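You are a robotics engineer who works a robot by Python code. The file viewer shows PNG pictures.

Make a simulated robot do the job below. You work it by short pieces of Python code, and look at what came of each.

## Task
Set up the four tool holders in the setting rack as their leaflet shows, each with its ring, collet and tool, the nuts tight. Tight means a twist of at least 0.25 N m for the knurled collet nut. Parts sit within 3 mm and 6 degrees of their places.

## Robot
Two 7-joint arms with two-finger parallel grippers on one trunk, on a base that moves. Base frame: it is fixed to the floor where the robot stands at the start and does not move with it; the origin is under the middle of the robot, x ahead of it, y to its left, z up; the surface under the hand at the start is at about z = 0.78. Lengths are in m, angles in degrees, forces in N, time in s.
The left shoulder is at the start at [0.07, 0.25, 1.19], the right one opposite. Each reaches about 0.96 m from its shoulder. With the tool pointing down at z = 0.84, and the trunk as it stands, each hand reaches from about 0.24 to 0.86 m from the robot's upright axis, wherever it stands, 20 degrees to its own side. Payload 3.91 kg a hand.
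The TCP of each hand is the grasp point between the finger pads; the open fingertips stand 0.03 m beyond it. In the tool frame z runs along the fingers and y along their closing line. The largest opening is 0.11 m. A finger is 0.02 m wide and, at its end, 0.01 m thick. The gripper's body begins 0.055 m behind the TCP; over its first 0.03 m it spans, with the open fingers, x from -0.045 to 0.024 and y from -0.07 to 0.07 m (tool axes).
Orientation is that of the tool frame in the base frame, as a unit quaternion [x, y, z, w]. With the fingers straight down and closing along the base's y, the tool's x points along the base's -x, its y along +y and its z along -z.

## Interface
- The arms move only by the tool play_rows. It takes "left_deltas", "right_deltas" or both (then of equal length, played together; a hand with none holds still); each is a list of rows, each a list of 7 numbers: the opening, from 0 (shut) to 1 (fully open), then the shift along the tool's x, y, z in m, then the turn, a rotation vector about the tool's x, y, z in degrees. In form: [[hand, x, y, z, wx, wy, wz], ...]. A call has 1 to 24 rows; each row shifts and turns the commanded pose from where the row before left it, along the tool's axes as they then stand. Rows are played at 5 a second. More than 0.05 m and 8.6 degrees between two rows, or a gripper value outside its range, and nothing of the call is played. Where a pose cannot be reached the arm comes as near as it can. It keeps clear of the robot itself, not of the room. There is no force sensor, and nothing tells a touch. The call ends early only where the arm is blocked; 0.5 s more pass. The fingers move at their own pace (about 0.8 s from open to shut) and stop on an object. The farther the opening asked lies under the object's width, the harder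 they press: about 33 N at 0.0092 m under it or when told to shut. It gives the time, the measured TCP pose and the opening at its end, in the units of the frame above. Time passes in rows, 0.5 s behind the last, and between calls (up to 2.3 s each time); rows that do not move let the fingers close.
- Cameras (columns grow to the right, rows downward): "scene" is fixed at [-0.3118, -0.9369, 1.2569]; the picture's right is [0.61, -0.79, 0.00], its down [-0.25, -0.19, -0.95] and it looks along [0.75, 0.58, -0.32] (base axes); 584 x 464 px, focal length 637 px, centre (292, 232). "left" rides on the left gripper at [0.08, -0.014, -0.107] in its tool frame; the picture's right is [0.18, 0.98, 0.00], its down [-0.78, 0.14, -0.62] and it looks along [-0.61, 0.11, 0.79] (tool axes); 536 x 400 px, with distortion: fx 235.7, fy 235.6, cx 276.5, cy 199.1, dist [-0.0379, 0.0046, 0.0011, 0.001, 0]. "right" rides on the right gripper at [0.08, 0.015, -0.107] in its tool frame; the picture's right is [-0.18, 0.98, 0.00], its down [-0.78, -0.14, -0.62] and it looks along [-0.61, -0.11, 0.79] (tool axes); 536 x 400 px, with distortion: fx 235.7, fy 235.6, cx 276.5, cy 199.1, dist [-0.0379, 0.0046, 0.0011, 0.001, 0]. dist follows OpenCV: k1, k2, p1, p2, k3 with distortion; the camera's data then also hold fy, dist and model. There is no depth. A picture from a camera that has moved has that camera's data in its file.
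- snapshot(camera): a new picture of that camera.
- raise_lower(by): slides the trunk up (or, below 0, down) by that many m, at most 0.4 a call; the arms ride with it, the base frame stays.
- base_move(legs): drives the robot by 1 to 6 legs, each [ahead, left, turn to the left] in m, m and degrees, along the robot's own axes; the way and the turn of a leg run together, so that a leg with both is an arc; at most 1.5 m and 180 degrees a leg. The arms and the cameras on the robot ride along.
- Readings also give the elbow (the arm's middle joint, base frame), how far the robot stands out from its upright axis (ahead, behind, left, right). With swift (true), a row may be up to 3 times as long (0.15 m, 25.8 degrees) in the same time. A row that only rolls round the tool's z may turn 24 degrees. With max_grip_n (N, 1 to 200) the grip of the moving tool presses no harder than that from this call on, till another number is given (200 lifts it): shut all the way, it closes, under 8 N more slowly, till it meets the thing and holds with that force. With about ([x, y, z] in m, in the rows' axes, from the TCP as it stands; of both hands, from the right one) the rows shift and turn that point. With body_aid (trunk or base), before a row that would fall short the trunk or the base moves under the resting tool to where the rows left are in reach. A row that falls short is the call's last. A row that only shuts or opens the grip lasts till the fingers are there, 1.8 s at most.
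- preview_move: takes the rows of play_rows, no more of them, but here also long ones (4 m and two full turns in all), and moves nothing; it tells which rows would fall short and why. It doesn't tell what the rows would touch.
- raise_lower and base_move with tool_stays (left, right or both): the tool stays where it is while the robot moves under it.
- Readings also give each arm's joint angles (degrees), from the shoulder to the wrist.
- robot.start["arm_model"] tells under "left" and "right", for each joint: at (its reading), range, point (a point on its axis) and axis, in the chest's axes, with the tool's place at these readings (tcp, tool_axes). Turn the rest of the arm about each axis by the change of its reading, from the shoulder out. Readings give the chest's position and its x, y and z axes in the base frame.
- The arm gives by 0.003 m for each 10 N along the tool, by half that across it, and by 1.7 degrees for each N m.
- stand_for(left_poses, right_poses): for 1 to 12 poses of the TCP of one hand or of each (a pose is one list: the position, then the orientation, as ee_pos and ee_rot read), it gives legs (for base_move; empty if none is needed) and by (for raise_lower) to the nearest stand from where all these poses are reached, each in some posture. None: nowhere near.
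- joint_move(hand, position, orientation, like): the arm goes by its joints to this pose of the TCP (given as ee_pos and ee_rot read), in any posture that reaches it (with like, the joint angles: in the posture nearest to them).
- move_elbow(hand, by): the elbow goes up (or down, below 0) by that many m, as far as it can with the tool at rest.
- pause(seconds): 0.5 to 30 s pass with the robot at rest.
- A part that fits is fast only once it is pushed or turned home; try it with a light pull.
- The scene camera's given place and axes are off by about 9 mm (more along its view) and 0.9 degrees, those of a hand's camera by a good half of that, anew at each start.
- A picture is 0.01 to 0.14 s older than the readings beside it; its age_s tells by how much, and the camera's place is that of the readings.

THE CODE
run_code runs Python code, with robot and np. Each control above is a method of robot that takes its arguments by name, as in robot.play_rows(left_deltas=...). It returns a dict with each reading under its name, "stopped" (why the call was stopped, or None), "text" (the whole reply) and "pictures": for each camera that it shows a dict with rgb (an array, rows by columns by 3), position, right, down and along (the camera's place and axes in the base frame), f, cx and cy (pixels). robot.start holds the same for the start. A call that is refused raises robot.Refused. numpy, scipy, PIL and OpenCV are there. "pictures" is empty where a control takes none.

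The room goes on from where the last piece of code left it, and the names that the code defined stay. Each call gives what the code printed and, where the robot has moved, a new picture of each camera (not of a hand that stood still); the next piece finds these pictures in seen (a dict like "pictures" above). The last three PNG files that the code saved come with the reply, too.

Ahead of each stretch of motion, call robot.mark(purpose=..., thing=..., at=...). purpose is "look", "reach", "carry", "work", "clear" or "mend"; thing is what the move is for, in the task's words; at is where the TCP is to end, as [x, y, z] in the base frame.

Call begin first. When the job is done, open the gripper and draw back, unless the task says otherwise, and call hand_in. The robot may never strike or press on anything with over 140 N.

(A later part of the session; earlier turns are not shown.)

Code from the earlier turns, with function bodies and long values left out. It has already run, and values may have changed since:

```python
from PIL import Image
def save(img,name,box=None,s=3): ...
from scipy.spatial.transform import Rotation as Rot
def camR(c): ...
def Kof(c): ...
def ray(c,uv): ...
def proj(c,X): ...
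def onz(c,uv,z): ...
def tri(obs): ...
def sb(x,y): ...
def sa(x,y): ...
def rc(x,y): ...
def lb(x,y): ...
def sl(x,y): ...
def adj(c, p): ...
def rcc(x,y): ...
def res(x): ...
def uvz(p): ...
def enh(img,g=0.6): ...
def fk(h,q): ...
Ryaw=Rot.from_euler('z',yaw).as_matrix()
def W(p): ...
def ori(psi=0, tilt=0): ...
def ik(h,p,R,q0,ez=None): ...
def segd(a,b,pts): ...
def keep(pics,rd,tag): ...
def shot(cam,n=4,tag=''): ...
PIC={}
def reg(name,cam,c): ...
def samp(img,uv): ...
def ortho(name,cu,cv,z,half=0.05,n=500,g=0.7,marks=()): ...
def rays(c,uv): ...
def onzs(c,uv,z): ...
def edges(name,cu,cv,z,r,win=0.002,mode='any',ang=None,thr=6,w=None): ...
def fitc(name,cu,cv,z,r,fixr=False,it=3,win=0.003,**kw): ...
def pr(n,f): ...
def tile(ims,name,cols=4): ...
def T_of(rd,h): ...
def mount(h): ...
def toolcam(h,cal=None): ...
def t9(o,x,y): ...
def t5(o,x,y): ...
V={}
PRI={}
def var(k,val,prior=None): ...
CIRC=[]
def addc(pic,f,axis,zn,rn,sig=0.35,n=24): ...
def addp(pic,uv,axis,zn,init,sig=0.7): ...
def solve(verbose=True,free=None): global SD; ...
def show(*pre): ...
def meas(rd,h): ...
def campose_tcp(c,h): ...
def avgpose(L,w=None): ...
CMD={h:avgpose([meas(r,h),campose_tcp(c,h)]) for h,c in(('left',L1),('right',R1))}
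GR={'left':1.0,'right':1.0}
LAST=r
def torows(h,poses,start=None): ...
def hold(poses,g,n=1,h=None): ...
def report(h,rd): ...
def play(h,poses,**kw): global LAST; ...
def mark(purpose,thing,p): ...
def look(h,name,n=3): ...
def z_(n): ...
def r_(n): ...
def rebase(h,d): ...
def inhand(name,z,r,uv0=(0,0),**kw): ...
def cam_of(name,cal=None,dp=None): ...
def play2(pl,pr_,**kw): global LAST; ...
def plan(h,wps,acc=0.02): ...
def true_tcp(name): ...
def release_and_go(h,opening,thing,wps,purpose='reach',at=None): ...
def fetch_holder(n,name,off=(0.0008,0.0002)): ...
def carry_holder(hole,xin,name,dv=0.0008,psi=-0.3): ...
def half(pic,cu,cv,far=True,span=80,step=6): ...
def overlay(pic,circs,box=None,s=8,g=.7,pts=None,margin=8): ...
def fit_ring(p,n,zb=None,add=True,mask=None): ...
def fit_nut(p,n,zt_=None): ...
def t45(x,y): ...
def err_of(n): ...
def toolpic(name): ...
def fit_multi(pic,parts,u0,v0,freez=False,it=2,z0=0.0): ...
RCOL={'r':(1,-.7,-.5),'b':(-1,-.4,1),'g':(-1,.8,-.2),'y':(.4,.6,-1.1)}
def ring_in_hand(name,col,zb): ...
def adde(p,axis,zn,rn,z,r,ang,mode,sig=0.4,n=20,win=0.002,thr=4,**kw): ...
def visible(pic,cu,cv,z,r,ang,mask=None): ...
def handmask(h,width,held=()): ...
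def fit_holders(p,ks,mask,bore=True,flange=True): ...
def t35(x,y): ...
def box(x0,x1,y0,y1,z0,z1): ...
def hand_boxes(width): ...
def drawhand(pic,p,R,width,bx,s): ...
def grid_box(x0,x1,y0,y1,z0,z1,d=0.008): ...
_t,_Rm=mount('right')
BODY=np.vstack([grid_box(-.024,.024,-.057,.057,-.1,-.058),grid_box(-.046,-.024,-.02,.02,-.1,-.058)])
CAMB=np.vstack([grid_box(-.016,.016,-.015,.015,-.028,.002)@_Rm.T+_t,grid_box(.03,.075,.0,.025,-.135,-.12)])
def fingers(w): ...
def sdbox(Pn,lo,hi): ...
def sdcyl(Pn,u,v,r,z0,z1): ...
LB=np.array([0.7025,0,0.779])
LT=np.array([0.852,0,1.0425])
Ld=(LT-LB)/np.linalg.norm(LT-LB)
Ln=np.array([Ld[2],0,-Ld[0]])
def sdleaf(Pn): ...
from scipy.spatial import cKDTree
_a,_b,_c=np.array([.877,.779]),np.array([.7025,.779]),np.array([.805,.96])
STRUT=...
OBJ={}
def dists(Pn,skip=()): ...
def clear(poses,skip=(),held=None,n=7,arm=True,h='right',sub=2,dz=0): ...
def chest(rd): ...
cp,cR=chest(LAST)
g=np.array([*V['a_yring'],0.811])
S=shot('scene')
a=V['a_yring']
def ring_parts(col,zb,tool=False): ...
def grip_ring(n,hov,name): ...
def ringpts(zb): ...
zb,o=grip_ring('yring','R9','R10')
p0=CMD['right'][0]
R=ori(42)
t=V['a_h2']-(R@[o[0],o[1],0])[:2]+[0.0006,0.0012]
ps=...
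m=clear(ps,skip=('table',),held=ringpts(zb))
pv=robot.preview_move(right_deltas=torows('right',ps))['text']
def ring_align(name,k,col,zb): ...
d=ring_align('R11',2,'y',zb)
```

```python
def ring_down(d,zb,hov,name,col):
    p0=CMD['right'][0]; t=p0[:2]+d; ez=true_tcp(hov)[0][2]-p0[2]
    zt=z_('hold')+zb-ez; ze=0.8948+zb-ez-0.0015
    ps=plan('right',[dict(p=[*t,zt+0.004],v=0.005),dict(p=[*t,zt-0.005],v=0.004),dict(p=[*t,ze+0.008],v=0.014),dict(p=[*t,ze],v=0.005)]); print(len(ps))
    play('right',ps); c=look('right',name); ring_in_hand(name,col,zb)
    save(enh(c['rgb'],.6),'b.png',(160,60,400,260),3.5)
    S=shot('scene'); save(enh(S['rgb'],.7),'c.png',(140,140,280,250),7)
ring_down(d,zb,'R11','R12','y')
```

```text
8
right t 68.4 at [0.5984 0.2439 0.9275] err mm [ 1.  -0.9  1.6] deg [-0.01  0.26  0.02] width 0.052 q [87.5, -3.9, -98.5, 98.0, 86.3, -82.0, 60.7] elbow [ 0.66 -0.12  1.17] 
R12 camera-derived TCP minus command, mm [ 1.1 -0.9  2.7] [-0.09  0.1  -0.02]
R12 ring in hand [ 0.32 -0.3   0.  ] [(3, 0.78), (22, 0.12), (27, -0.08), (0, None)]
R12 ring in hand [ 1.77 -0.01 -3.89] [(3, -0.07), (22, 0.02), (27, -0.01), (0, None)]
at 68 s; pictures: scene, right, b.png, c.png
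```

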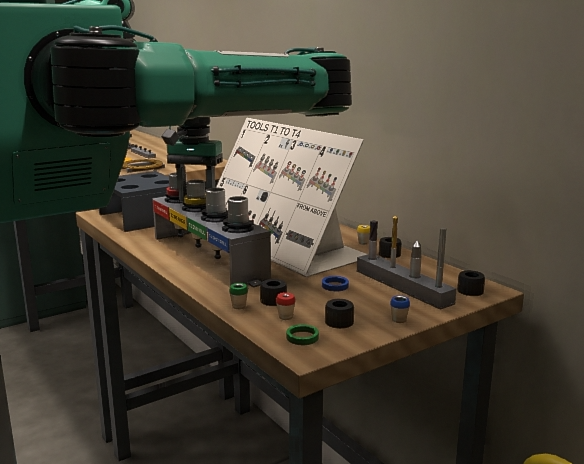

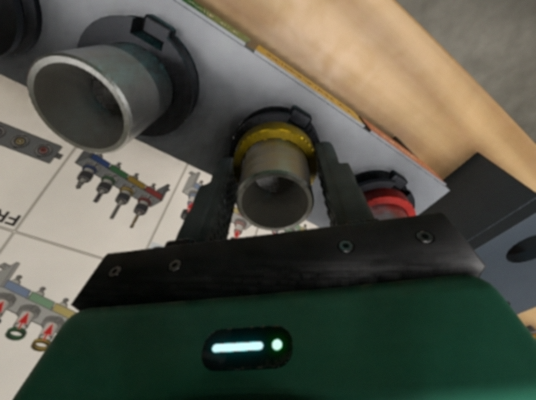

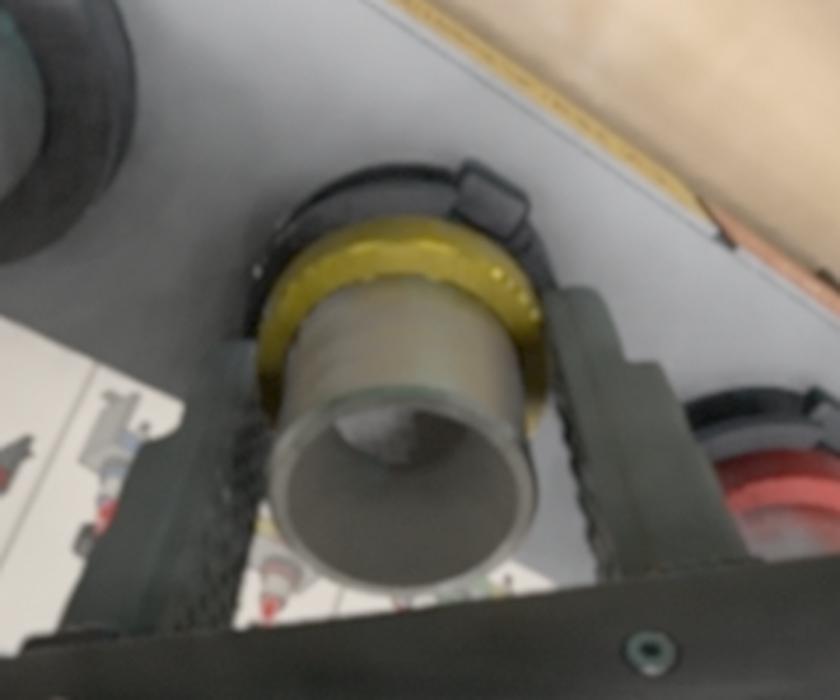

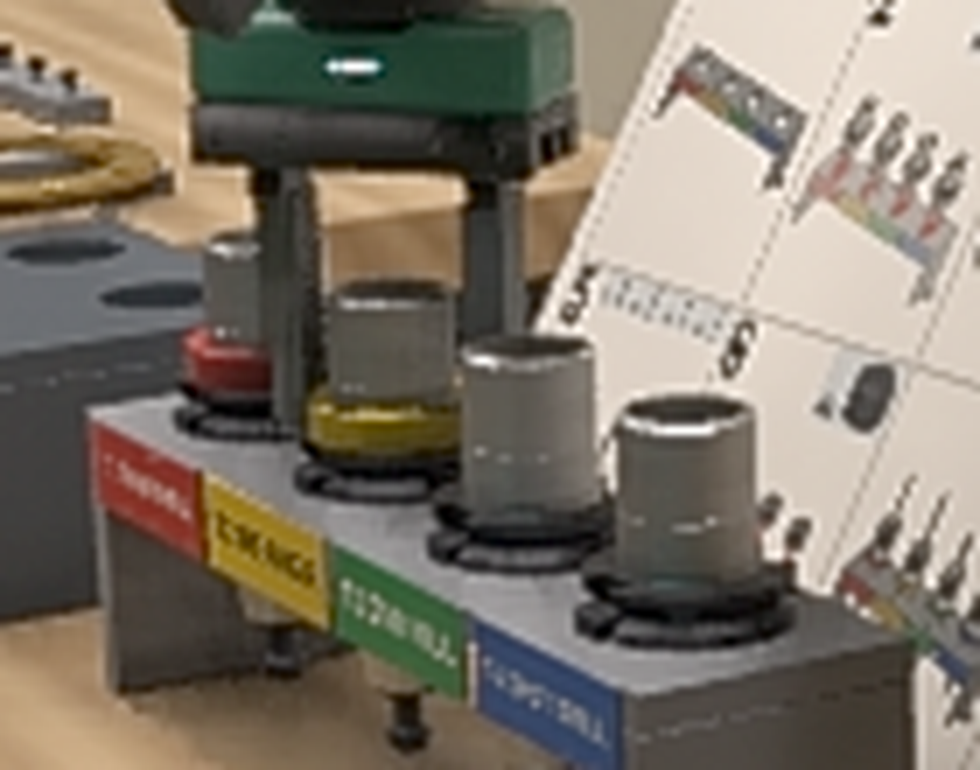

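```python
def goto_ring(n,prev,psi,name,skip):
    p0=CMD['right'][0]; g=np.array([*V['a_'+n],0.811]); GR['right']=0.068/0.11
    ps=plan('right',[dict(p=[*p0[:2],0.995],b=0.025),dict(p=[*g[:2],0.995],R=ori(psi),b=0.09),dict(p=g+[0,0,.04],v=.04)]); print(len(ps))
    m=clear(ps,skip=skip); m2=clear([(g,ori(psi),.068/.11)],skip=(n,'table'),sub=1,n=4)
    pv=robot.preview_move(right_deltas=torows('right',ps))['text']; print(pv)
    assert m>0.008 and m2>0.008 and 'every row' in pv
    mark('clear',prev,[*p0[:2],0.99]); play('right',hold([],0.068,1,'right'))
    mark('reach',dict(g='green',b='blue')[n[0]]+' ring',g)
    play('right',ps); c=look('right',name)
    pp,info,E=fit_multi(name,ring_parts(n[0],z_('tab')),*V['a_'+n]); print('ring at',pp,info,'expected',V['a_'+n])
    Image.fromarray(overlay(name,[(*pp[:2],z_('tab'),.026),(*pp[:2],z_('ring'),.026),(*pp[:2],z_('ring'),.021)],s=600,margin=30,pts=E)).save('a.png')
goto_ring('gring','yellow ring',42,'R13',('F2',))
```

```text
17
fing-H2 13 (row 0); fing-F1 25 (row 0); fing-H3 25 (row 3); fing-H4 25 (row 5); fing-F3 26 (row 0); fing-rack 27 (row 0); fing-H1 31 (row 0)
end joints [  79.   74. -109.  136.   66.  -72.   25.] elbow [ 0.39 -0.55  1.16]
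fing-nutB 33 (row 0); fing-rcol 40 (row 0); body-rcol 53 (row 0); body-nutB 58 (row 0)
end joints [  81.   71. -118.  132.   61.  -66.   27.] elbow [ 0.41 -0.54  1.16]
every row is in reach
right t 69.2 at [0.5972 0.2443 0.9234] err mm [-0.2 -0.5 -2.5] deg [-0.01  0.26  0.02] width 0.0679 q [87.3, -4.0, -98.8, 97.9, 86.1, -81.9, 60.7] elbow [ 0.66 -0.12  1.17] 
right t 73.0 at [ 0.5406 -0.232   0.8498] err mm [-1.6 -0.5 -1.2] deg [-0.01  0.26  0.02] width 0.0679 q [79.1, 74.0, -109.5, 136.2, 65.5, -72.1, 24.9] elbow [ 0.39 -0.55  1.16] 
R13 camera-derived TCP minus command, mm [ 0.2 -1.2 -0.9] [-0.14  0.2   0.  ]
ring at [ 0.5412 -0.2317  0.    ] [(29, 0.28), (25, 0.29), (29, -0.08), (25, -0.1)] expected [ 0.5423 -0.2315]
at 73 s; pictures: scene, right, a.png
```

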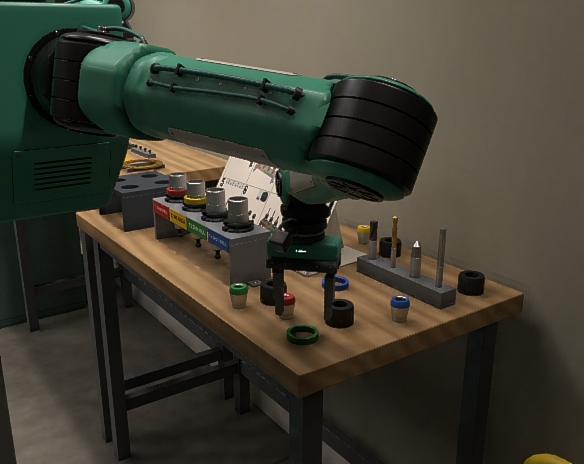

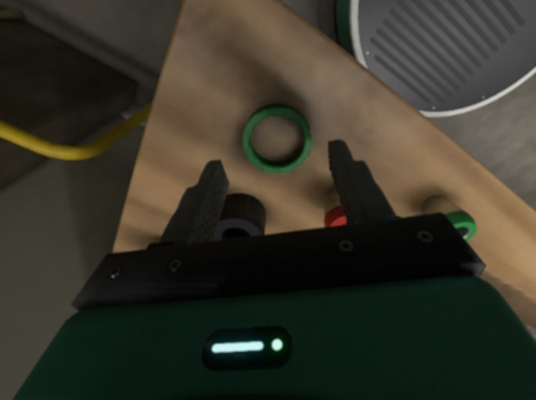

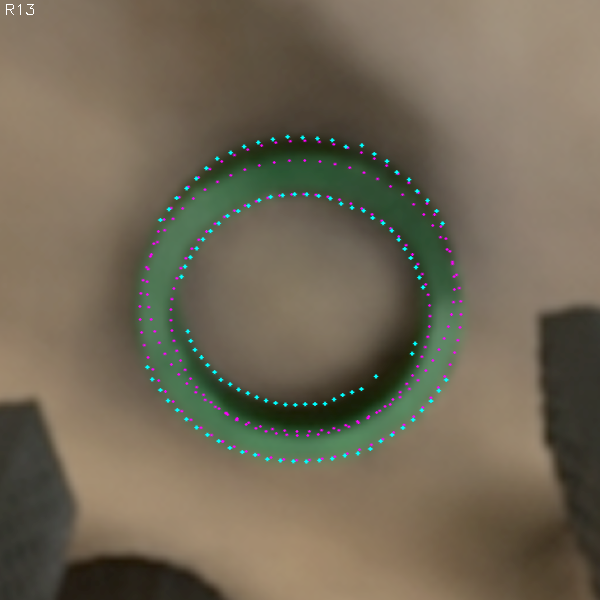

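```python
def carry_ring(k,zb,o,thing,name,off=(0,0.0007)):
    p0,R=CMD['right']; t=V['a_h%d'%k]-(R@[o[0],o[1],0])[:2]+off
    ps=plan('right',[dict(p=[p0[0],p0[1],0.998],b=0.08),dict(p=[*t,0.998],b=0.03),dict(p=[*t,0.981],v=0.02)]); print(len(ps))
    m=clear(ps,skip=('table',),held=ringpts(zb))
    pv=robot.preview_move(right_deltas=torows('right',ps))['text']; print(pv)
    assert m>0.005 and 'every row' in pv
    mark('carry',thing,[*t,0.926]); play('right',ps); look('right',name)
zb,o=grip_ring('gring','R13','R14')
carry_ring(3,zb,o,'green ring','R15')
d=ring_align('R15',3,'g',zb)
```

```text
ring at [ 0.5412 -0.2317  0.    ] [(29, 0.28), (25, 0.29), (29, -0.08), (25, -0.1)]
right t 74.5 at [ 0.5413 -0.2305  0.8117] err mm [-0.6  0.4 -0.3] deg [ 0.26  0.01 -0.09] width 0.0511 q [74.5, 71.6, -110.9, 132.9, 60.6, -68.0, 26.2] elbow [ 0.4  -0.54  1.15] 
R14 camera-derived TCP minus command, mm [ 0.3 -0.4 -1.6] [0.39 0.09 0.02]
R14 ring in hand [ 2.09 -0.25  0.  ] [(27, 0.23), (23, 0.42), (28, -0.15), (19, -0.23)]
R14 ring in hand [ 2.78 -0.09 -1.04] [(27, 0.07), (23, 0.11), (28, -0.35), (19, -0.33)]
zb 0.03184955424058944
15
held-H3 10 (row 14); fing-H3 13 (row 14); held-H4 27 (row 12); fing-H4 28 (row 12); fing-nutB 34 (row 0); held-nutB 35 (row 0); fing-H2 38 (row 14)
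end joints [ 91.   9. -95. 110.  90. -85.  60.] elbow [ 0.66 -0.21  1.2 ]
every row is in reach
right t 78.0 at [0.5986 0.1546 0.9798] err mm [-0.6 -1.5 -1.2] deg [ 0.21 -0.14  0.02] width 0.0511 q [91.3, 9.4, -94.9, 111.9, 89.3, -85.0, 60.9] elbow [ 0.66 -0.21  1.2 ] 
R15 camera-derived TCP minus command, mm [-0.1 -2.8 -1.6] [ 0.13  0.08 -0.12]
median residuals {'L0': 0.28, 'L1': 0.26, 'L10': 0.3, 'L12': 0.22, 'L2': 0.25, 'L3': 0.24, 'L4': 0.28, 'L5': 0.29, 'L8': 0.3, 'R0': 0.39, 'R11': 0.38, 'R15': 0.79, 'R6': 0.63, 'R8': 0.39, 'S0': 0.3}
R15 true [0.5984 0.1544 0.9793] err [-0.8 -1.7 -1.7] [ 0.14 -0.03 -0.15]
R15 ring in hand [ 2.08 -0.44  0.  ] [(28, 0.08), (18, 0.44), (29, 0.05), (29, 0.01)]
R15 ring in hand [ 2.5  -0.32 -0.64] [(28, -0.02), (18, 0.23), (29, -0.09), (29, -0.02)]
ring bottom [0.5972 0.1527 0.9475] correction mm [0.5914 1.0143]
direct [(25, -0.02)] [0.2143 0.3399]
at 78 s; pictures: scene, right, a.png
```

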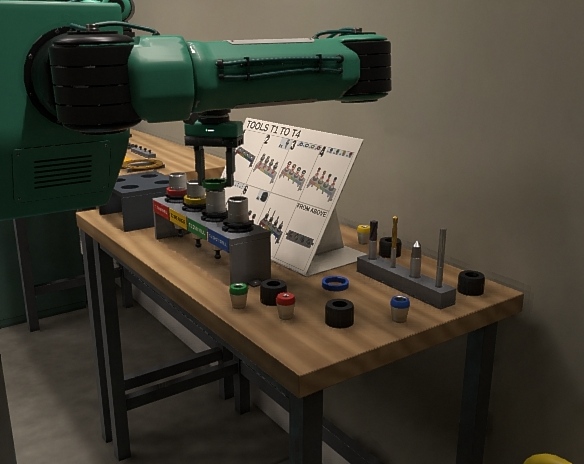

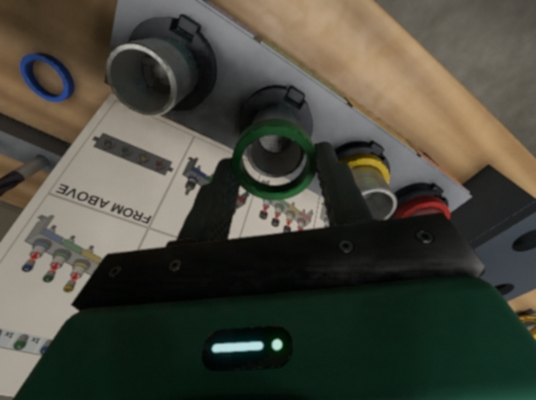

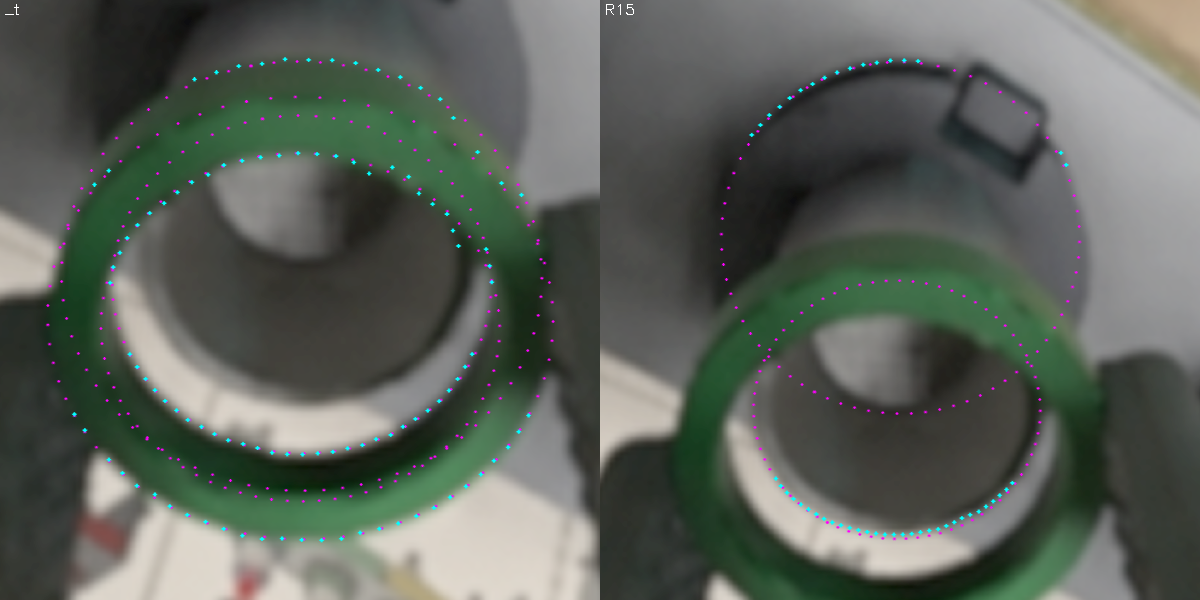

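```python
CIRC[:]=[q for q in CIRC if q[4]!='noseT']
solve(); show('cal_r','a_h','z_ho','z_fl','r_fl'); err_of('R15')
p,R=true_tcp('R15'); o,im=ring_in_hand('R15','g',zb); d=V['a_h3']-(p+R@np.array([o[0][0],o[0][1],zb]))[:2]; print(d*1000)
assert np.linalg.norm(d-[0.0007,0.0011])<0.0008
ring_down(d,zb,'R15','R16','g')
```

```text
median residuals {'L0': 0.31, 'L1': 0.26, 'L10': 0.26, 'L12': 0.16, 'L2': 0.26, 'L3': 0.25, 'L4': 0.29, 'L5': 0.31, 'L8': 0.34, 'R0': 0.39, 'R1': 0.37, 'R11': 0.48, 'R15': 0.44, 'R2': 0.39, 'R3': 0.32, 'R4': 0.24, 'R6': 0.36, 'R8': 0.37, 'R9': 0.55, 'S0': 0.3, 'tool': 0.25}
cal_right [ 0.0012  0.0029  0.0055 -0.0035 -0.0091  0.0013] +- [0.2 0.4 0.6 0.9 0.9 0.7]
a_h1 [0.5984 0.3341] +- [0.2 0.2]
a_h2 [0.5982 0.2442] +- [0.2 0.2]
a_h3 [0.5978 0.1538] +- [0.2 0.2]
a_h4 [0.5979 0.0641] +- [0.2 0.2]
z_hold [0.9398] +- [0.7]
r_flB [0.0309] +- [0.1]
z_flB [0.8786] +- [0.8]
R15 true [0.5985 0.1542 0.9791] err [-0.7 -1.9 -1.9] [ 0.2  -0.04 -0.1 ]
R15 ring in hand [ 2.13 -0.41  0.  ] [(28, 0.07), (18, 0.42), (29, 0.03), (29, 0.01)]
R15 ring in hand [ 2.5  -0.3  -0.57] [(28, -0.02), (18, 0.23), (29, -0.09), (29, -0.01)]
[0.5389 1.1739]
8
right t 80.1 at [0.6001 0.1578 0.929 ] err mm [0.4 0.6 2. ] deg [ 0.21 -0.14  0.02] width 0.0503 q [87.1, 8.5, -98.8, 110.1, 83.8, -82.3, 60.6] elbow [ 0.66 -0.21  1.17] 
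R16 camera-derived TCP minus command, mm [0.6 0.2 1.6] [ 0.01 -0.01 -0.09]
R16 ring in hand [ 0.12 -0.71  0.  ] [(3, -0.38), (3, 1.33), (22, 0.03), (0, None)]
R16 ring in hand [ 2.94 -0.23 -6.85] [(2, -0.94), (3, 0.9), (23, -0.03), (0, None)]
at 80 s; pictures: scene, right, b.png, c.png
```

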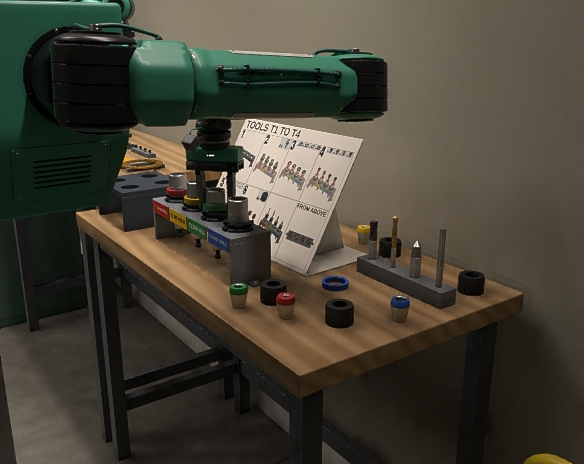

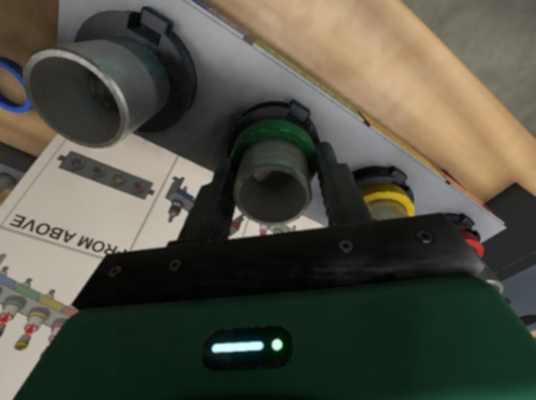

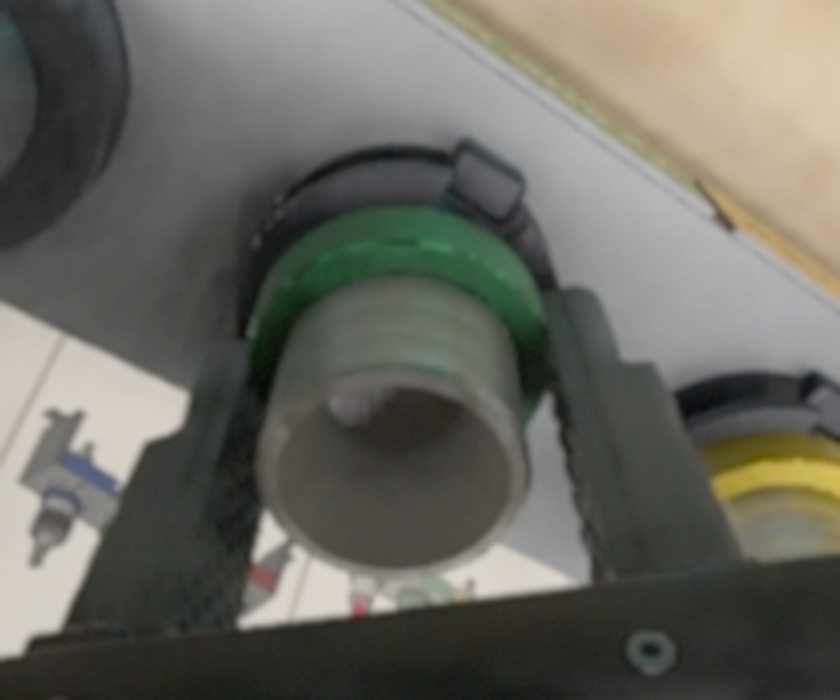

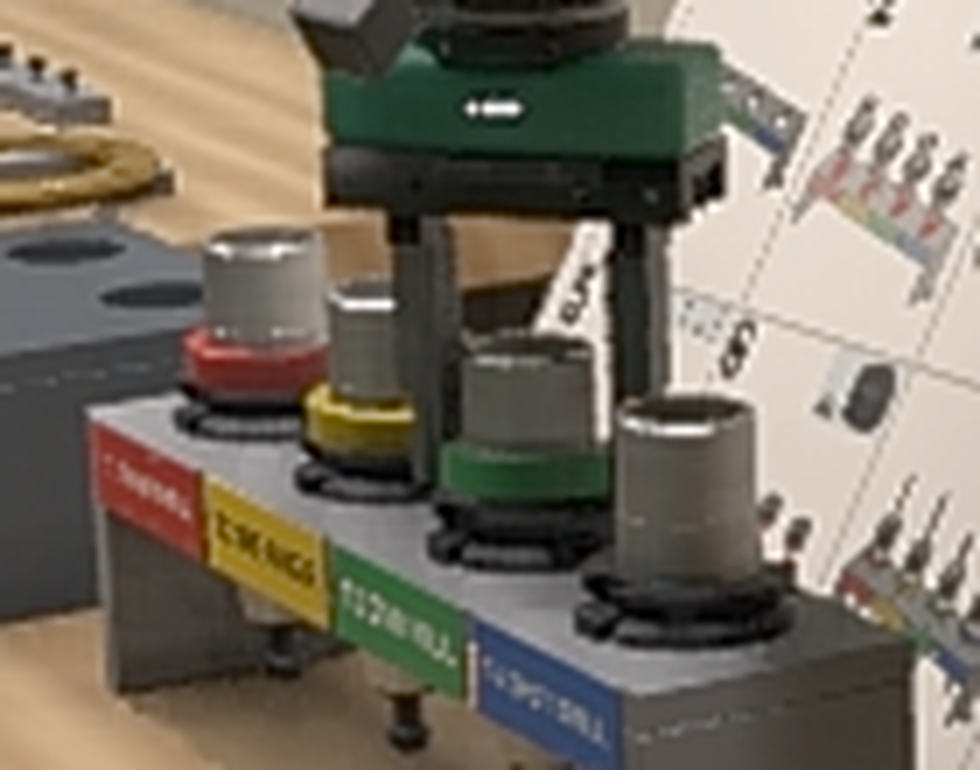

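```python
p0=CMD['right'][0]
mark('clear','green ring',[*p0[:2],0.99]); play('right',hold([],0.068,1,'right'))
c=look('right','R17'); save(enh(c['rgb'],.6),'b.png',(160,60,400,260),3.5)
S=shot('scene'); save(enh(S['rgb'],.7),'c.png',(140,140,280,250),7)
```

```text
right t 80.8 at [0.5999 0.1583 0.9261] err mm [ 0.1  1.  -0.9] deg [ 0.06 -0.1   0.02] width 0.0675 q [86.9, 8.4, -99.0, 110.0, 83.6, -82.2, 60.6] elbow [ 0.66 -0.2   1.17] 
R17 camera-derived TCP minus command, mm [ 1.7  0.9 -0.7] [ 0.02 -0.02 -0.1 ]
at 81 s; pictures: scene, right, b.png, c.png
```

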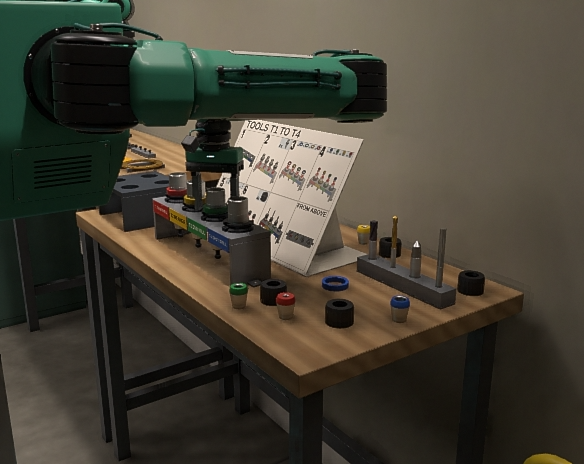

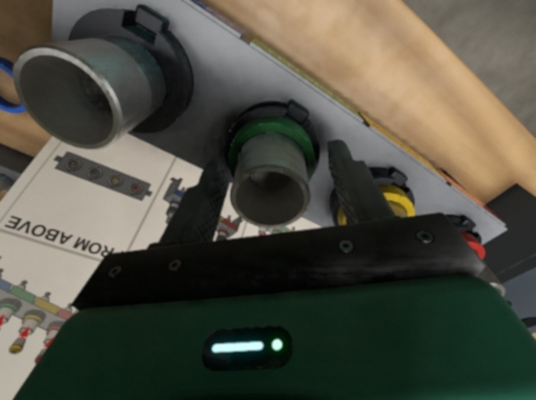

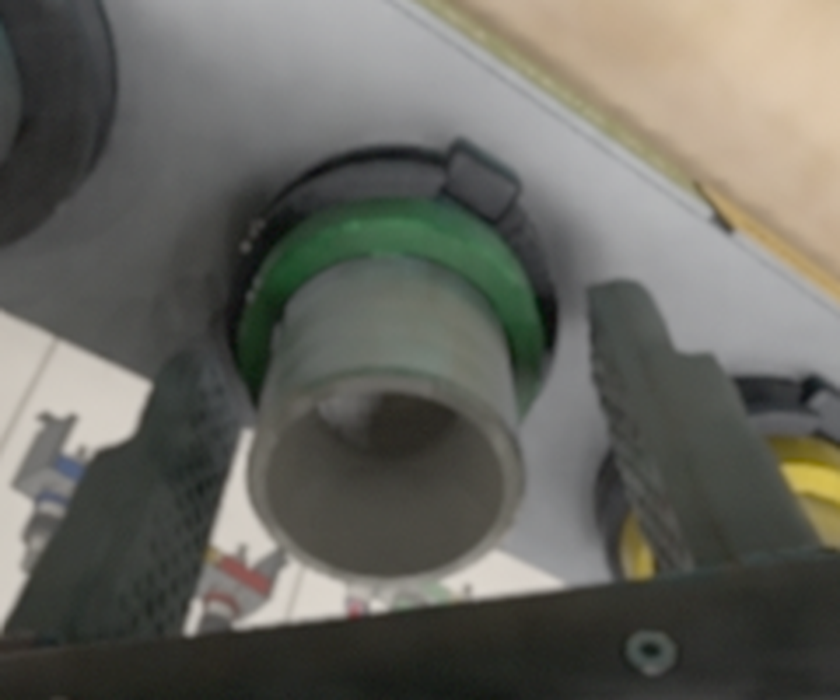

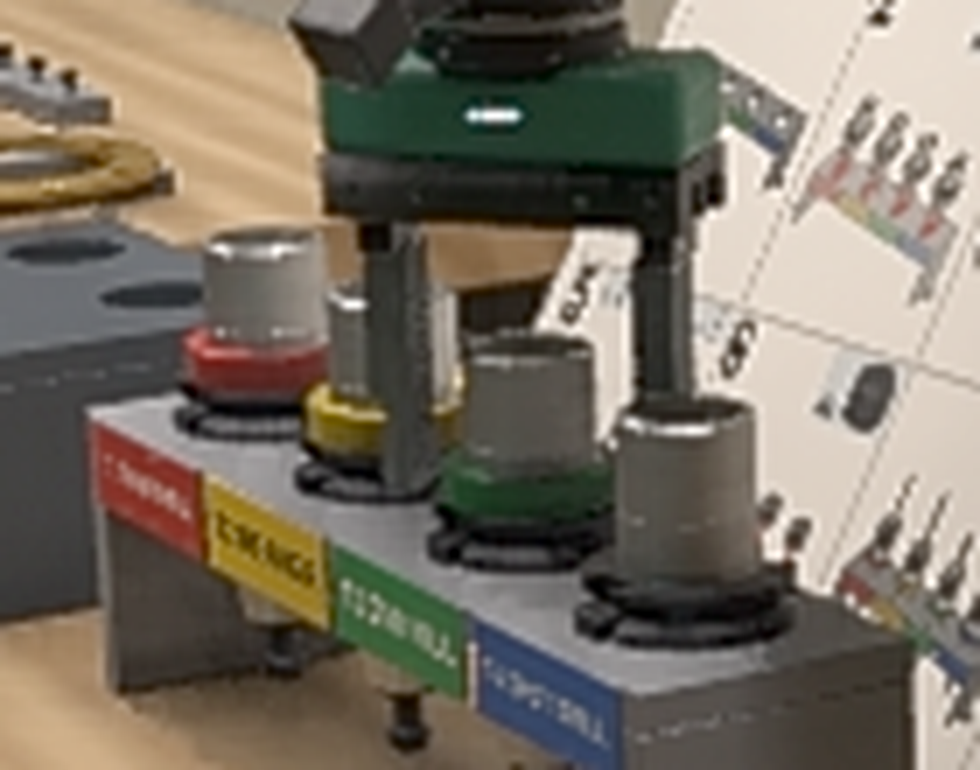

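```python
def goto_ring(n,psi,name,skip):
    p0=CMD['right'][0]; g=np.array([*V['a_'+n],0.811])
    ps=plan('right',[dict(p=[*p0[:2],0.995],b=0.025),dict(p=[*g[:2],0.995],R=ori(psi),b=0.08),dict(p=g+[0,0,.04],v=.04)]); print(len(ps))
    m=clear(ps,skip=skip); m2=clear([(g,ori(psi),.068/.11)],skip=(n,'table'),sub=1,n=4)
    pv=robot.preview_move(right_deltas=torows('right',ps))['text']; print(pv)
    assert m>0.008 and m2>0.008 and 'every row' in pv
    mark('reach',dict(g='green',b='blue')[n[0]]+' ring',g)
    play('right',ps); c=look('right',name)
    pp,info,E=fit_multi(name,ring_parts(n[0],z_('tab')),*V['a_'+n]); print('ring at',pp,info,'expected',V['a_'+n])
    Image.fromarray(overlay(name,[(*pp[:2],z_('tab'),.026),(*pp[:2],z_('ring'),.026),(*pp[:2],z_('ring'),.021)],s=600,margin=30,pts=E)).save('a.png')
goto_ring('bring',42,'R18',('F3',))
```

```text
13
fing-H3 13 (row 0); fing-F2 22 (row 0); fing-H4 26 (row 5); fing-H2 28 (row 0); fing-rack 28 (row 0); fing-F4 29 (row 0); fing-bring 33 (row 12)
end joints [  81.   41. -102.  106.   78.  -75.   26.] elbow [ 0.57 -0.42  1.14]
body-leaflet 26 (row 0); fing-leafbase 30 (row 0); fing-leaflet 30 (row 0); fing-block 45 (row 0)
end joints [  81.   39. -109.  104.   77.  -69.   26.] elbow [ 0.58 -0.4   1.14]
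every row is in reach
right t 83.8 at [ 0.7215 -0.0927  0.8498] err mm [ 0.4  0.8 -1.2] deg [-0.16  0.04  0.02] width 0.0675 q [82.1, 41.5, -102.8, 107.4, 78.5, -74.7, 26.4] elbow [ 0.57 -0.42  1.14] 
R18 camera-derived TCP minus command, mm [ 0.8 -0.4 -0.9] [-0.12  0.14 -0.13]
ring at [ 0.7205 -0.0937  0.    ] [(29, 0.06), (22, -0.03), (29, -0.16), (25, -0.4)] expected [ 0.721  -0.0934]
at 84 s; pictures: scene, right, a.png
```

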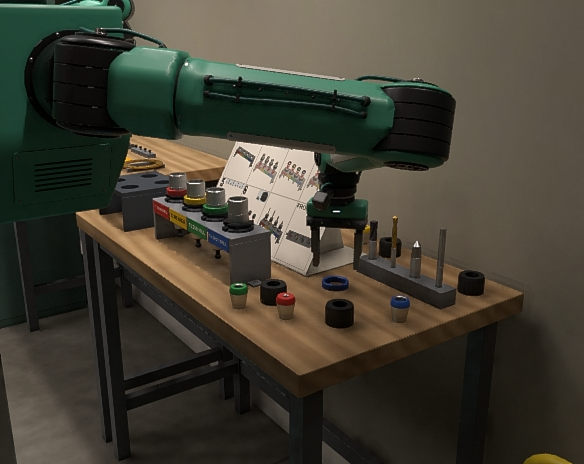

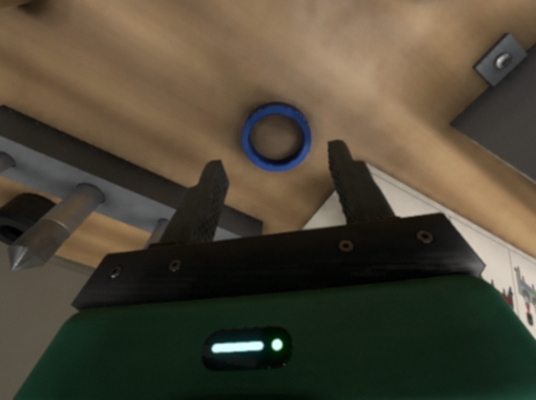

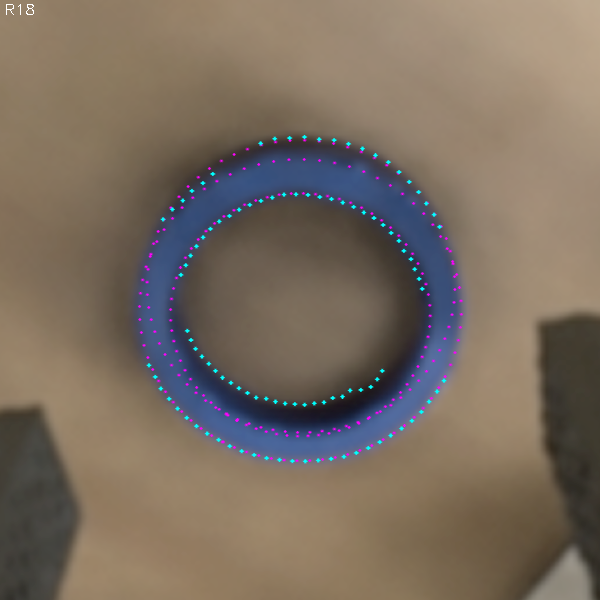

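```python
def carry_ring(k,zb,o,thing,name,off=(0,0.0)):
    p0,R=CMD['right']; t=V['a_h%d'%k]-(R@[o[0],o[1],0])[:2]+off
    ps=plan('right',[dict(p=[p0[0],p0[1],1.015],b=0.08),dict(p=[*t,1.015],b=0.022),dict(p=[*t,0.981],v=0.012)]); print(len(ps))
    m=clear(ps,skip=('table',),held=ringpts(zb))
    pv=robot.preview_move(right_deltas=torows('right',ps))['text']; print(pv)
    assert m>0.005 and 'every row' in pv
    mark('carry',thing,[*t,0.926]); play('right',ps); look('right',name)
zb,o=grip_ring('bring','R18','R19')
carry_ring(4,zb,o,'blue ring','R20')
name='R20'; mk=handmask('right',.052,[dict(x=0,prof=[(zb-.01,.0265),(zb,.0265)])])
E=fit_holders(name,[3,4],mk); solve(free=['dp_'+name],verbose=False); err_of(name)
p,R=true_tcp(name); o,im=ring_in_hand(name,'b',zb); ring=(p+R@np.array([o[0][0],o[0][1],zb])); print(ring,(V['a_h4']-ring[:2])*1000)
a=V['a_h4']; tile([overlay(name,[(*a,z_('hold'),.0169),(*a,z_('hold')-.001,.02),(*a,z_('flB'),r_('flB'))],s=800,pts=E,margin=12),overlay(name,[(*V['a_h3'],z_('hold'),.0169),(*V['a_h3'],z_('flB'),r_('flB'))],s=800,pts=E,margin=12)],'a.png',2)
```

```text
ring at [ 0.7205 -0.0937  0.    ] [(29, 0.06), (22, -0.03), (29, -0.16), (25, -0.4)]
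right t 85.3 at [ 0.7206 -0.0939  0.8121] err mm [ 0.7 -0.1  0.1] deg [-0.21  0.14  0.02] width 0.0515 q [78.4, 40.4, -103.9, 104.8, 75.3, -72.0, 26.2] elbow [ 0.57 -0.41  1.12] 
R19 camera-derived TCP minus command, mm [ 2.   0.3 -0.3] [-0.12  0.06 -0.04]
R19 ring in hand [-0.4  -0.17  0.  ] [(29, 0.51), (22, 0.5), (29, -0.05), (21, -0.17)]
R19 ring in hand [ 0.32 -0.06 -1.37] [(29, 0.13), (21, 0.29), (29, -0.19), (21, -0.43)]
zb 0.03226562091427132
13
held-H4 11 (row 12); fing-H4 13 (row 12); body-leaflet 28 (row 0); fing-leaflet 36 (row 0); fing-leafbase 37 (row 0); fing-H3 41 (row 12); held-leaflet 44 (row 0)
end joints [ 93.  22. -96. 121.  89. -85.  57.] elbow [ 0.64 -0.3   1.21]
every row is in reach
right t 88.5 at [0.5992 0.0645 0.9787] err mm [ 1.7  0.6 -2.3] deg [-0.16  0.04  0.02] width 0.0515 q [91.9, 22.9, -95.8, 122.0, 88.7, -84.8, 57.4] elbow [ 0.64 -0.3   1.2 ] 
R20 camera-derived TCP minus command, mm [ 1.2  1.1 -1.1] [-0.09  0.11  0.02]
R20 true [0.5984 0.0644 0.9781] err [ 1.   0.5 -2.9] [-0.18  0.12  0.06]
R20 ring in hand [-0.38 -0.38  0.  ] [(26, 0.23), (17, 0.61), (29, 0.27), (29, 0.09)]
R20 ring in hand [ 0.65 -0.17 -1.56] [(27, 0.0), (17, 0.15), (29, -0.1), (29, -0.03)]
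[0.5989 0.0643 0.9458] [-1.0152 -0.2446]
at 89 s; pictures: scene, right, a.png
```

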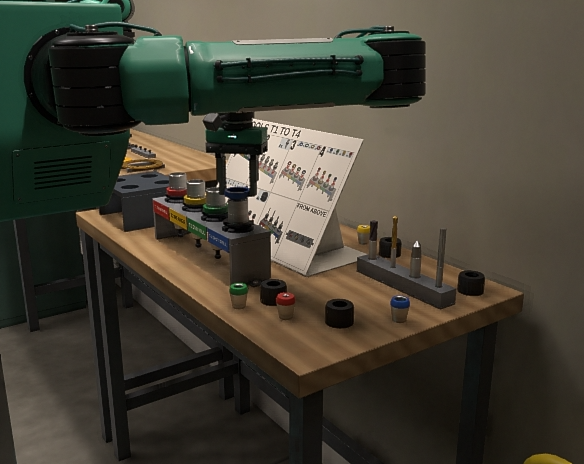

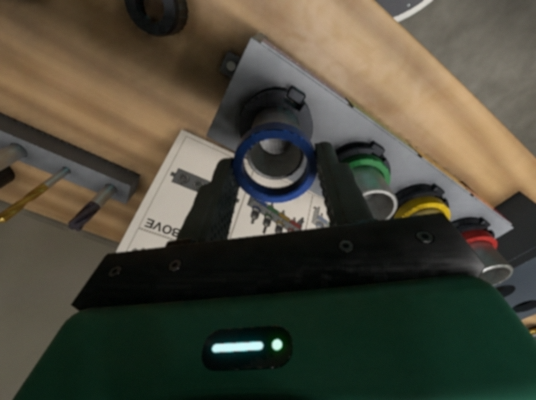

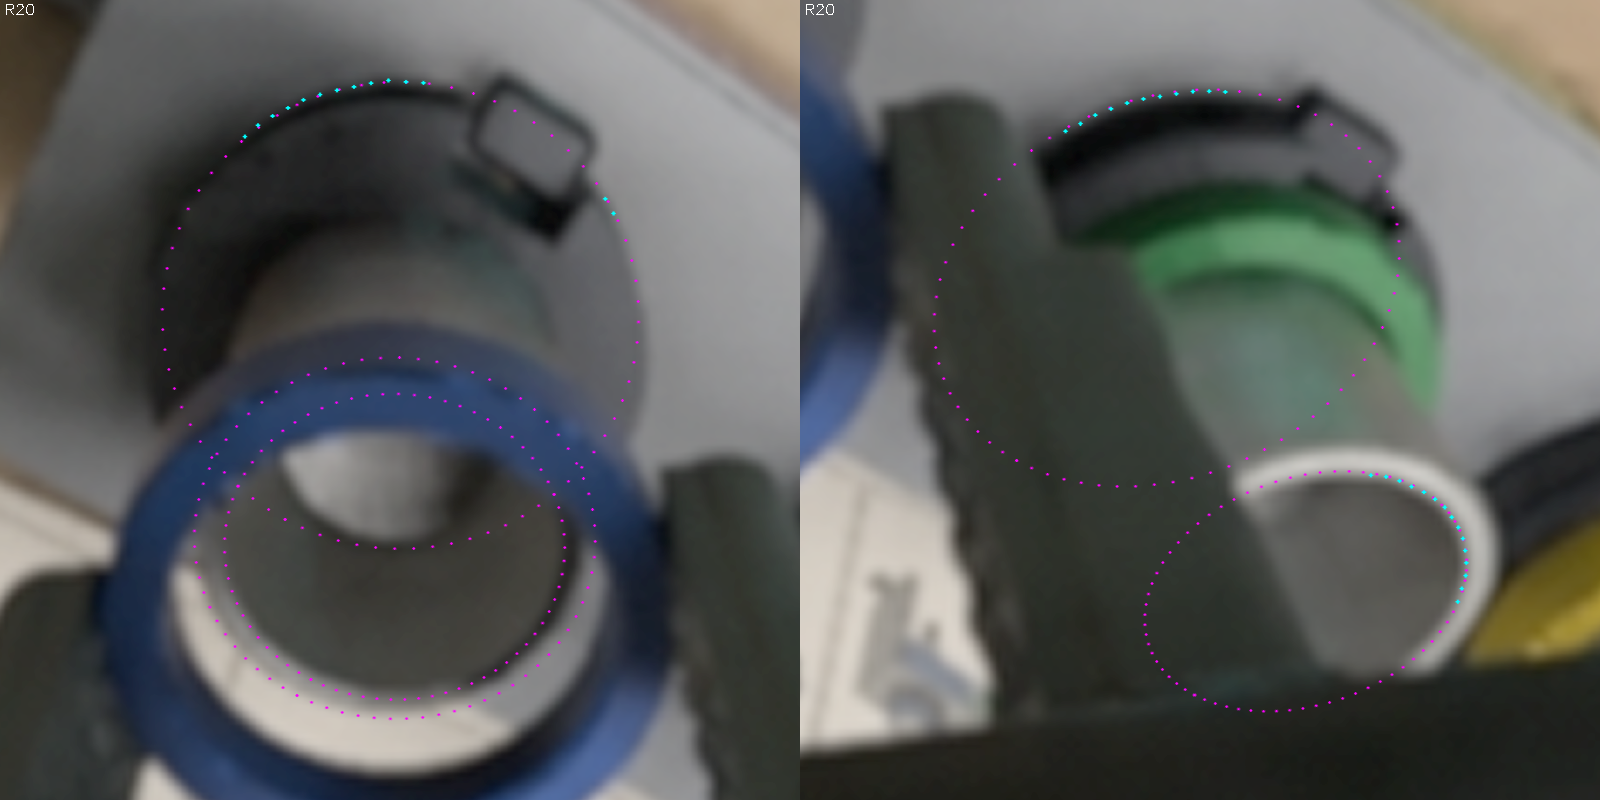

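```python
a=V['a_h4']; a0=half(name,*a,span=0,step=1)[0]
e1=adde(name,'h4','hold','bore',0,0,a0+np.arange(-80,0,4),'rise',win=.002)
e2=edges(name,*a,z_('hold')-.001,.0198,win=.002,mode='rise',ang=a0+np.arange(16,76,4))
addc(name,dict(e=e2,u=a[0],v=a[1],z=z_('hold')-.001,r=.0198),'h4','noseC','noseC',sig=.5); PRI['r_noseC']=(np.array([.0198]),np.array([.0002])); PRI['z_noseC']=(np.array([z_('hold')-.001]),np.array([.0003]))
solve(free=['dp_'+name],verbose=True); err_of(name)
p,R=true_tcp(name); o,im=ring_in_hand(name,'b',zb-.0005); ring=(p+R@np.array([o[0][0],o[0][1],zb])); d=V['a_h4']-ring[:2]; print(ring,d*1000)
pp,info,E2=fit_multi(name,[(z_('hold'),.0169,a0+np.arange(-80,0,4),'rise'),(z_('hold')-.001,.0198,a0+np.arange(16,76,4),'rise')],*a); print(info,(pp[:2]-ring[:2])*1000)
Image.fromarray(overlay(name,[(*pp[:2],z_('hold'),.0169),(*pp[:2],z_('hold')-.001,.02),(*a,z_('flB'),r_('flB'))],s=800,pts=E2,margin=12)).save('a.png')
d=(d+pp[:2]-ring[:2])/2
```

```text
median residuals {'R20': 0.83}
R20 true [0.5985 0.0647 0.9787] err [ 1.   0.8 -2.3] [-0.3   0.14  0.09]
R20 ring in hand [-0.04 -0.32  0.  ] [(26, 0.16), (17, 0.44), (29, 0.14), (29, 0.05)]
R20 ring in hand [ 0.64 -0.17 -1.05] [(27, 0.0), (18, 0.15), (29, -0.1), (29, -0.03)]
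[0.5987 0.0643 0.9464] [-0.7807 -0.2892]
[(20, -0.06), (15, -0.12)] [-1.0509 -0.9248]
at 89 s; pictures: a.png
```

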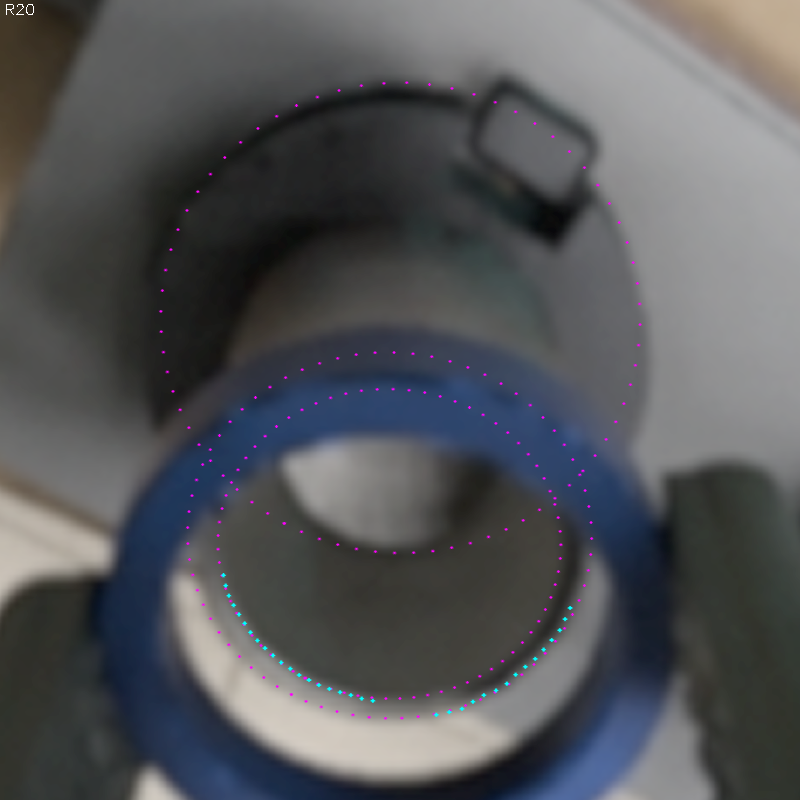

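```python
ring_down(d,zb-0.0003,'R20','R21','b')
```

```text
8
right t 90.6 at [0.5978 0.064  0.926 ] err mm [ 1.2  0.7 -1.6] deg [-0.31  0.08  0.02] width 0.0513 q [87.5, 22.5, -100.0, 121.1, 82.2, -82.0, 57.7] elbow [ 0.64 -0.3   1.17] 
R21 camera-derived TCP minus command, mm [ 0.8  0.7 -0.5] [-0.16  0.17 -0.08]
R21 ring in hand [-0.35 -0.34  0.  ] [(4, 0.66), (13, 0.69), (24, -0.03), (0, None)]
R21 ring in hand [ 0.95 -0.09 -3.17] [(3, -0.14), (11, 0.58), (23, -0.09), (0, None)]
at 91 s; pictures: scene, right, b.png, c.png
```

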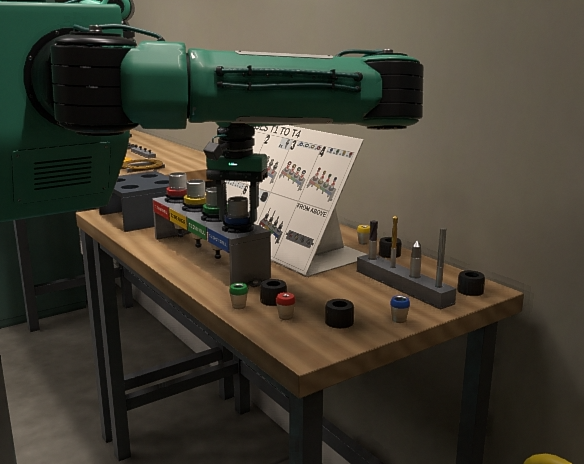

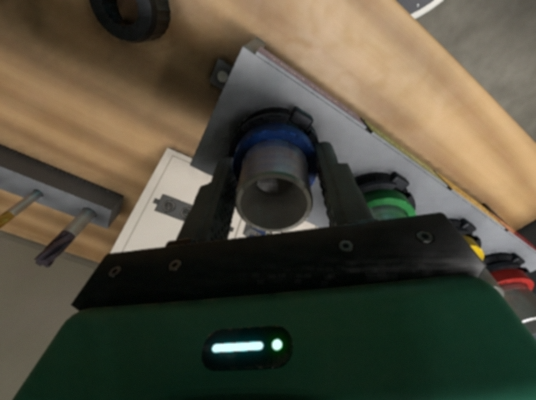

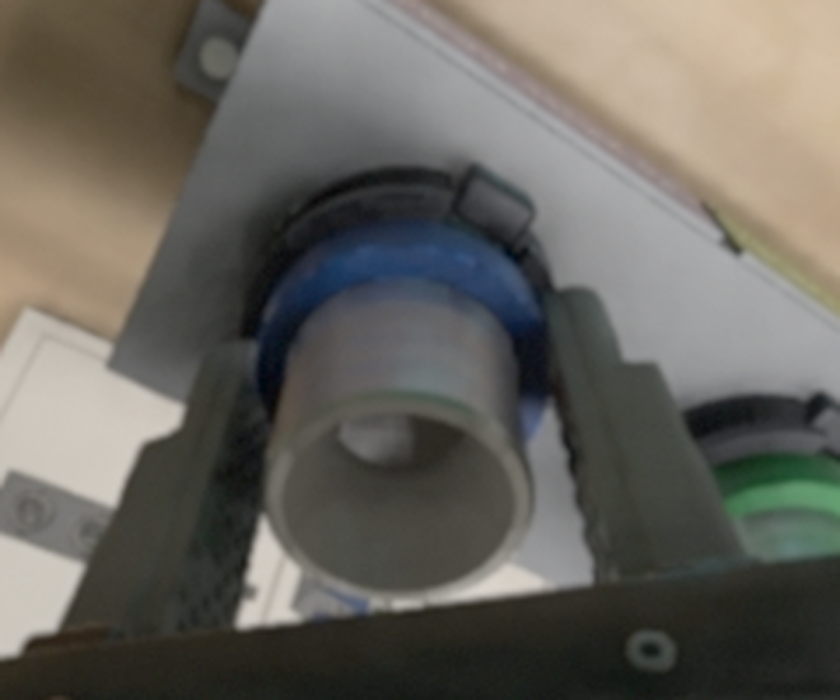

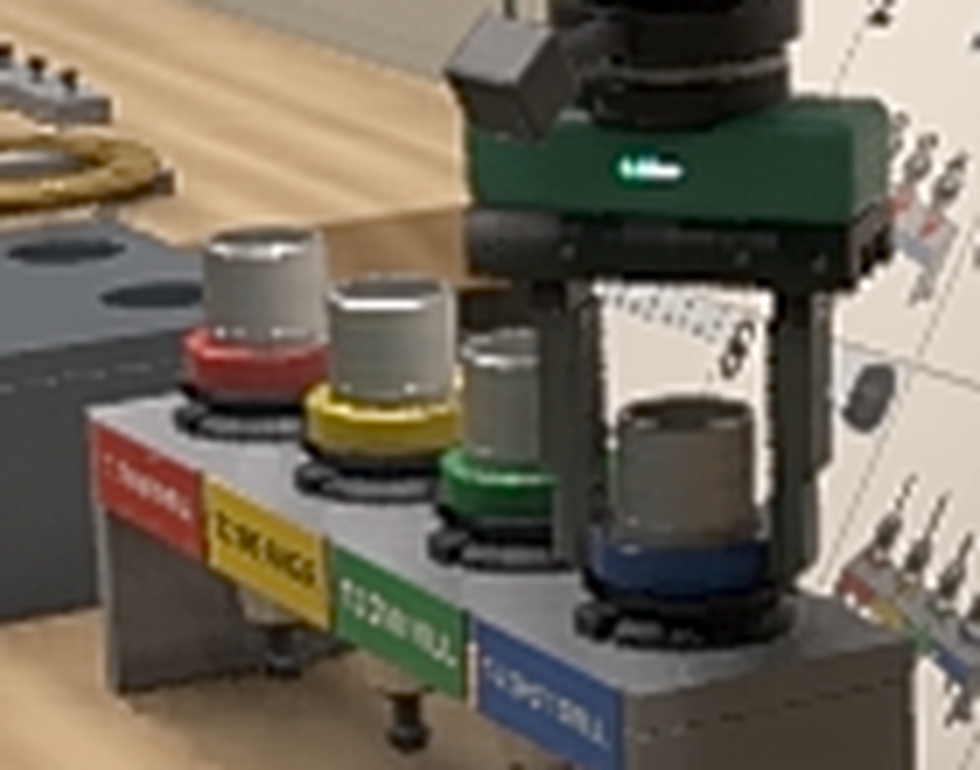

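```python
S=shot('scene',8); reg('S8','scene',S)
def prof(pic,a,pro,zb,s=500,margin=6): return overlay(pic,[(*a,zb+z,r) for z,r in pro],s=s,margin=margin)
pro=[(0,.0123),(.029,.0165),(.04,.014)]
def plain(pic,a,z,hw,N=500):
    uv=proj(cam_of(pic),[*a,z])[0]; return overlay(pic,[],box=(*uv,hw),s=N)
ims=[plain('S8',V['a_rcol'],.80,18),plain('S8',V['a_gcol'],.80,18),plain('R4',V['a_bcol'],.80,60),
prof('S8',V['a_rcol'],pro,z_('tab')),prof('R3',V['a_bcol'],pro,z_('tab')),prof('R4',V['a_bcol'],pro,z_('tab'))]
tile(ims,'a.png',3)
```

```text
at 91 s; pictures: a.png
```

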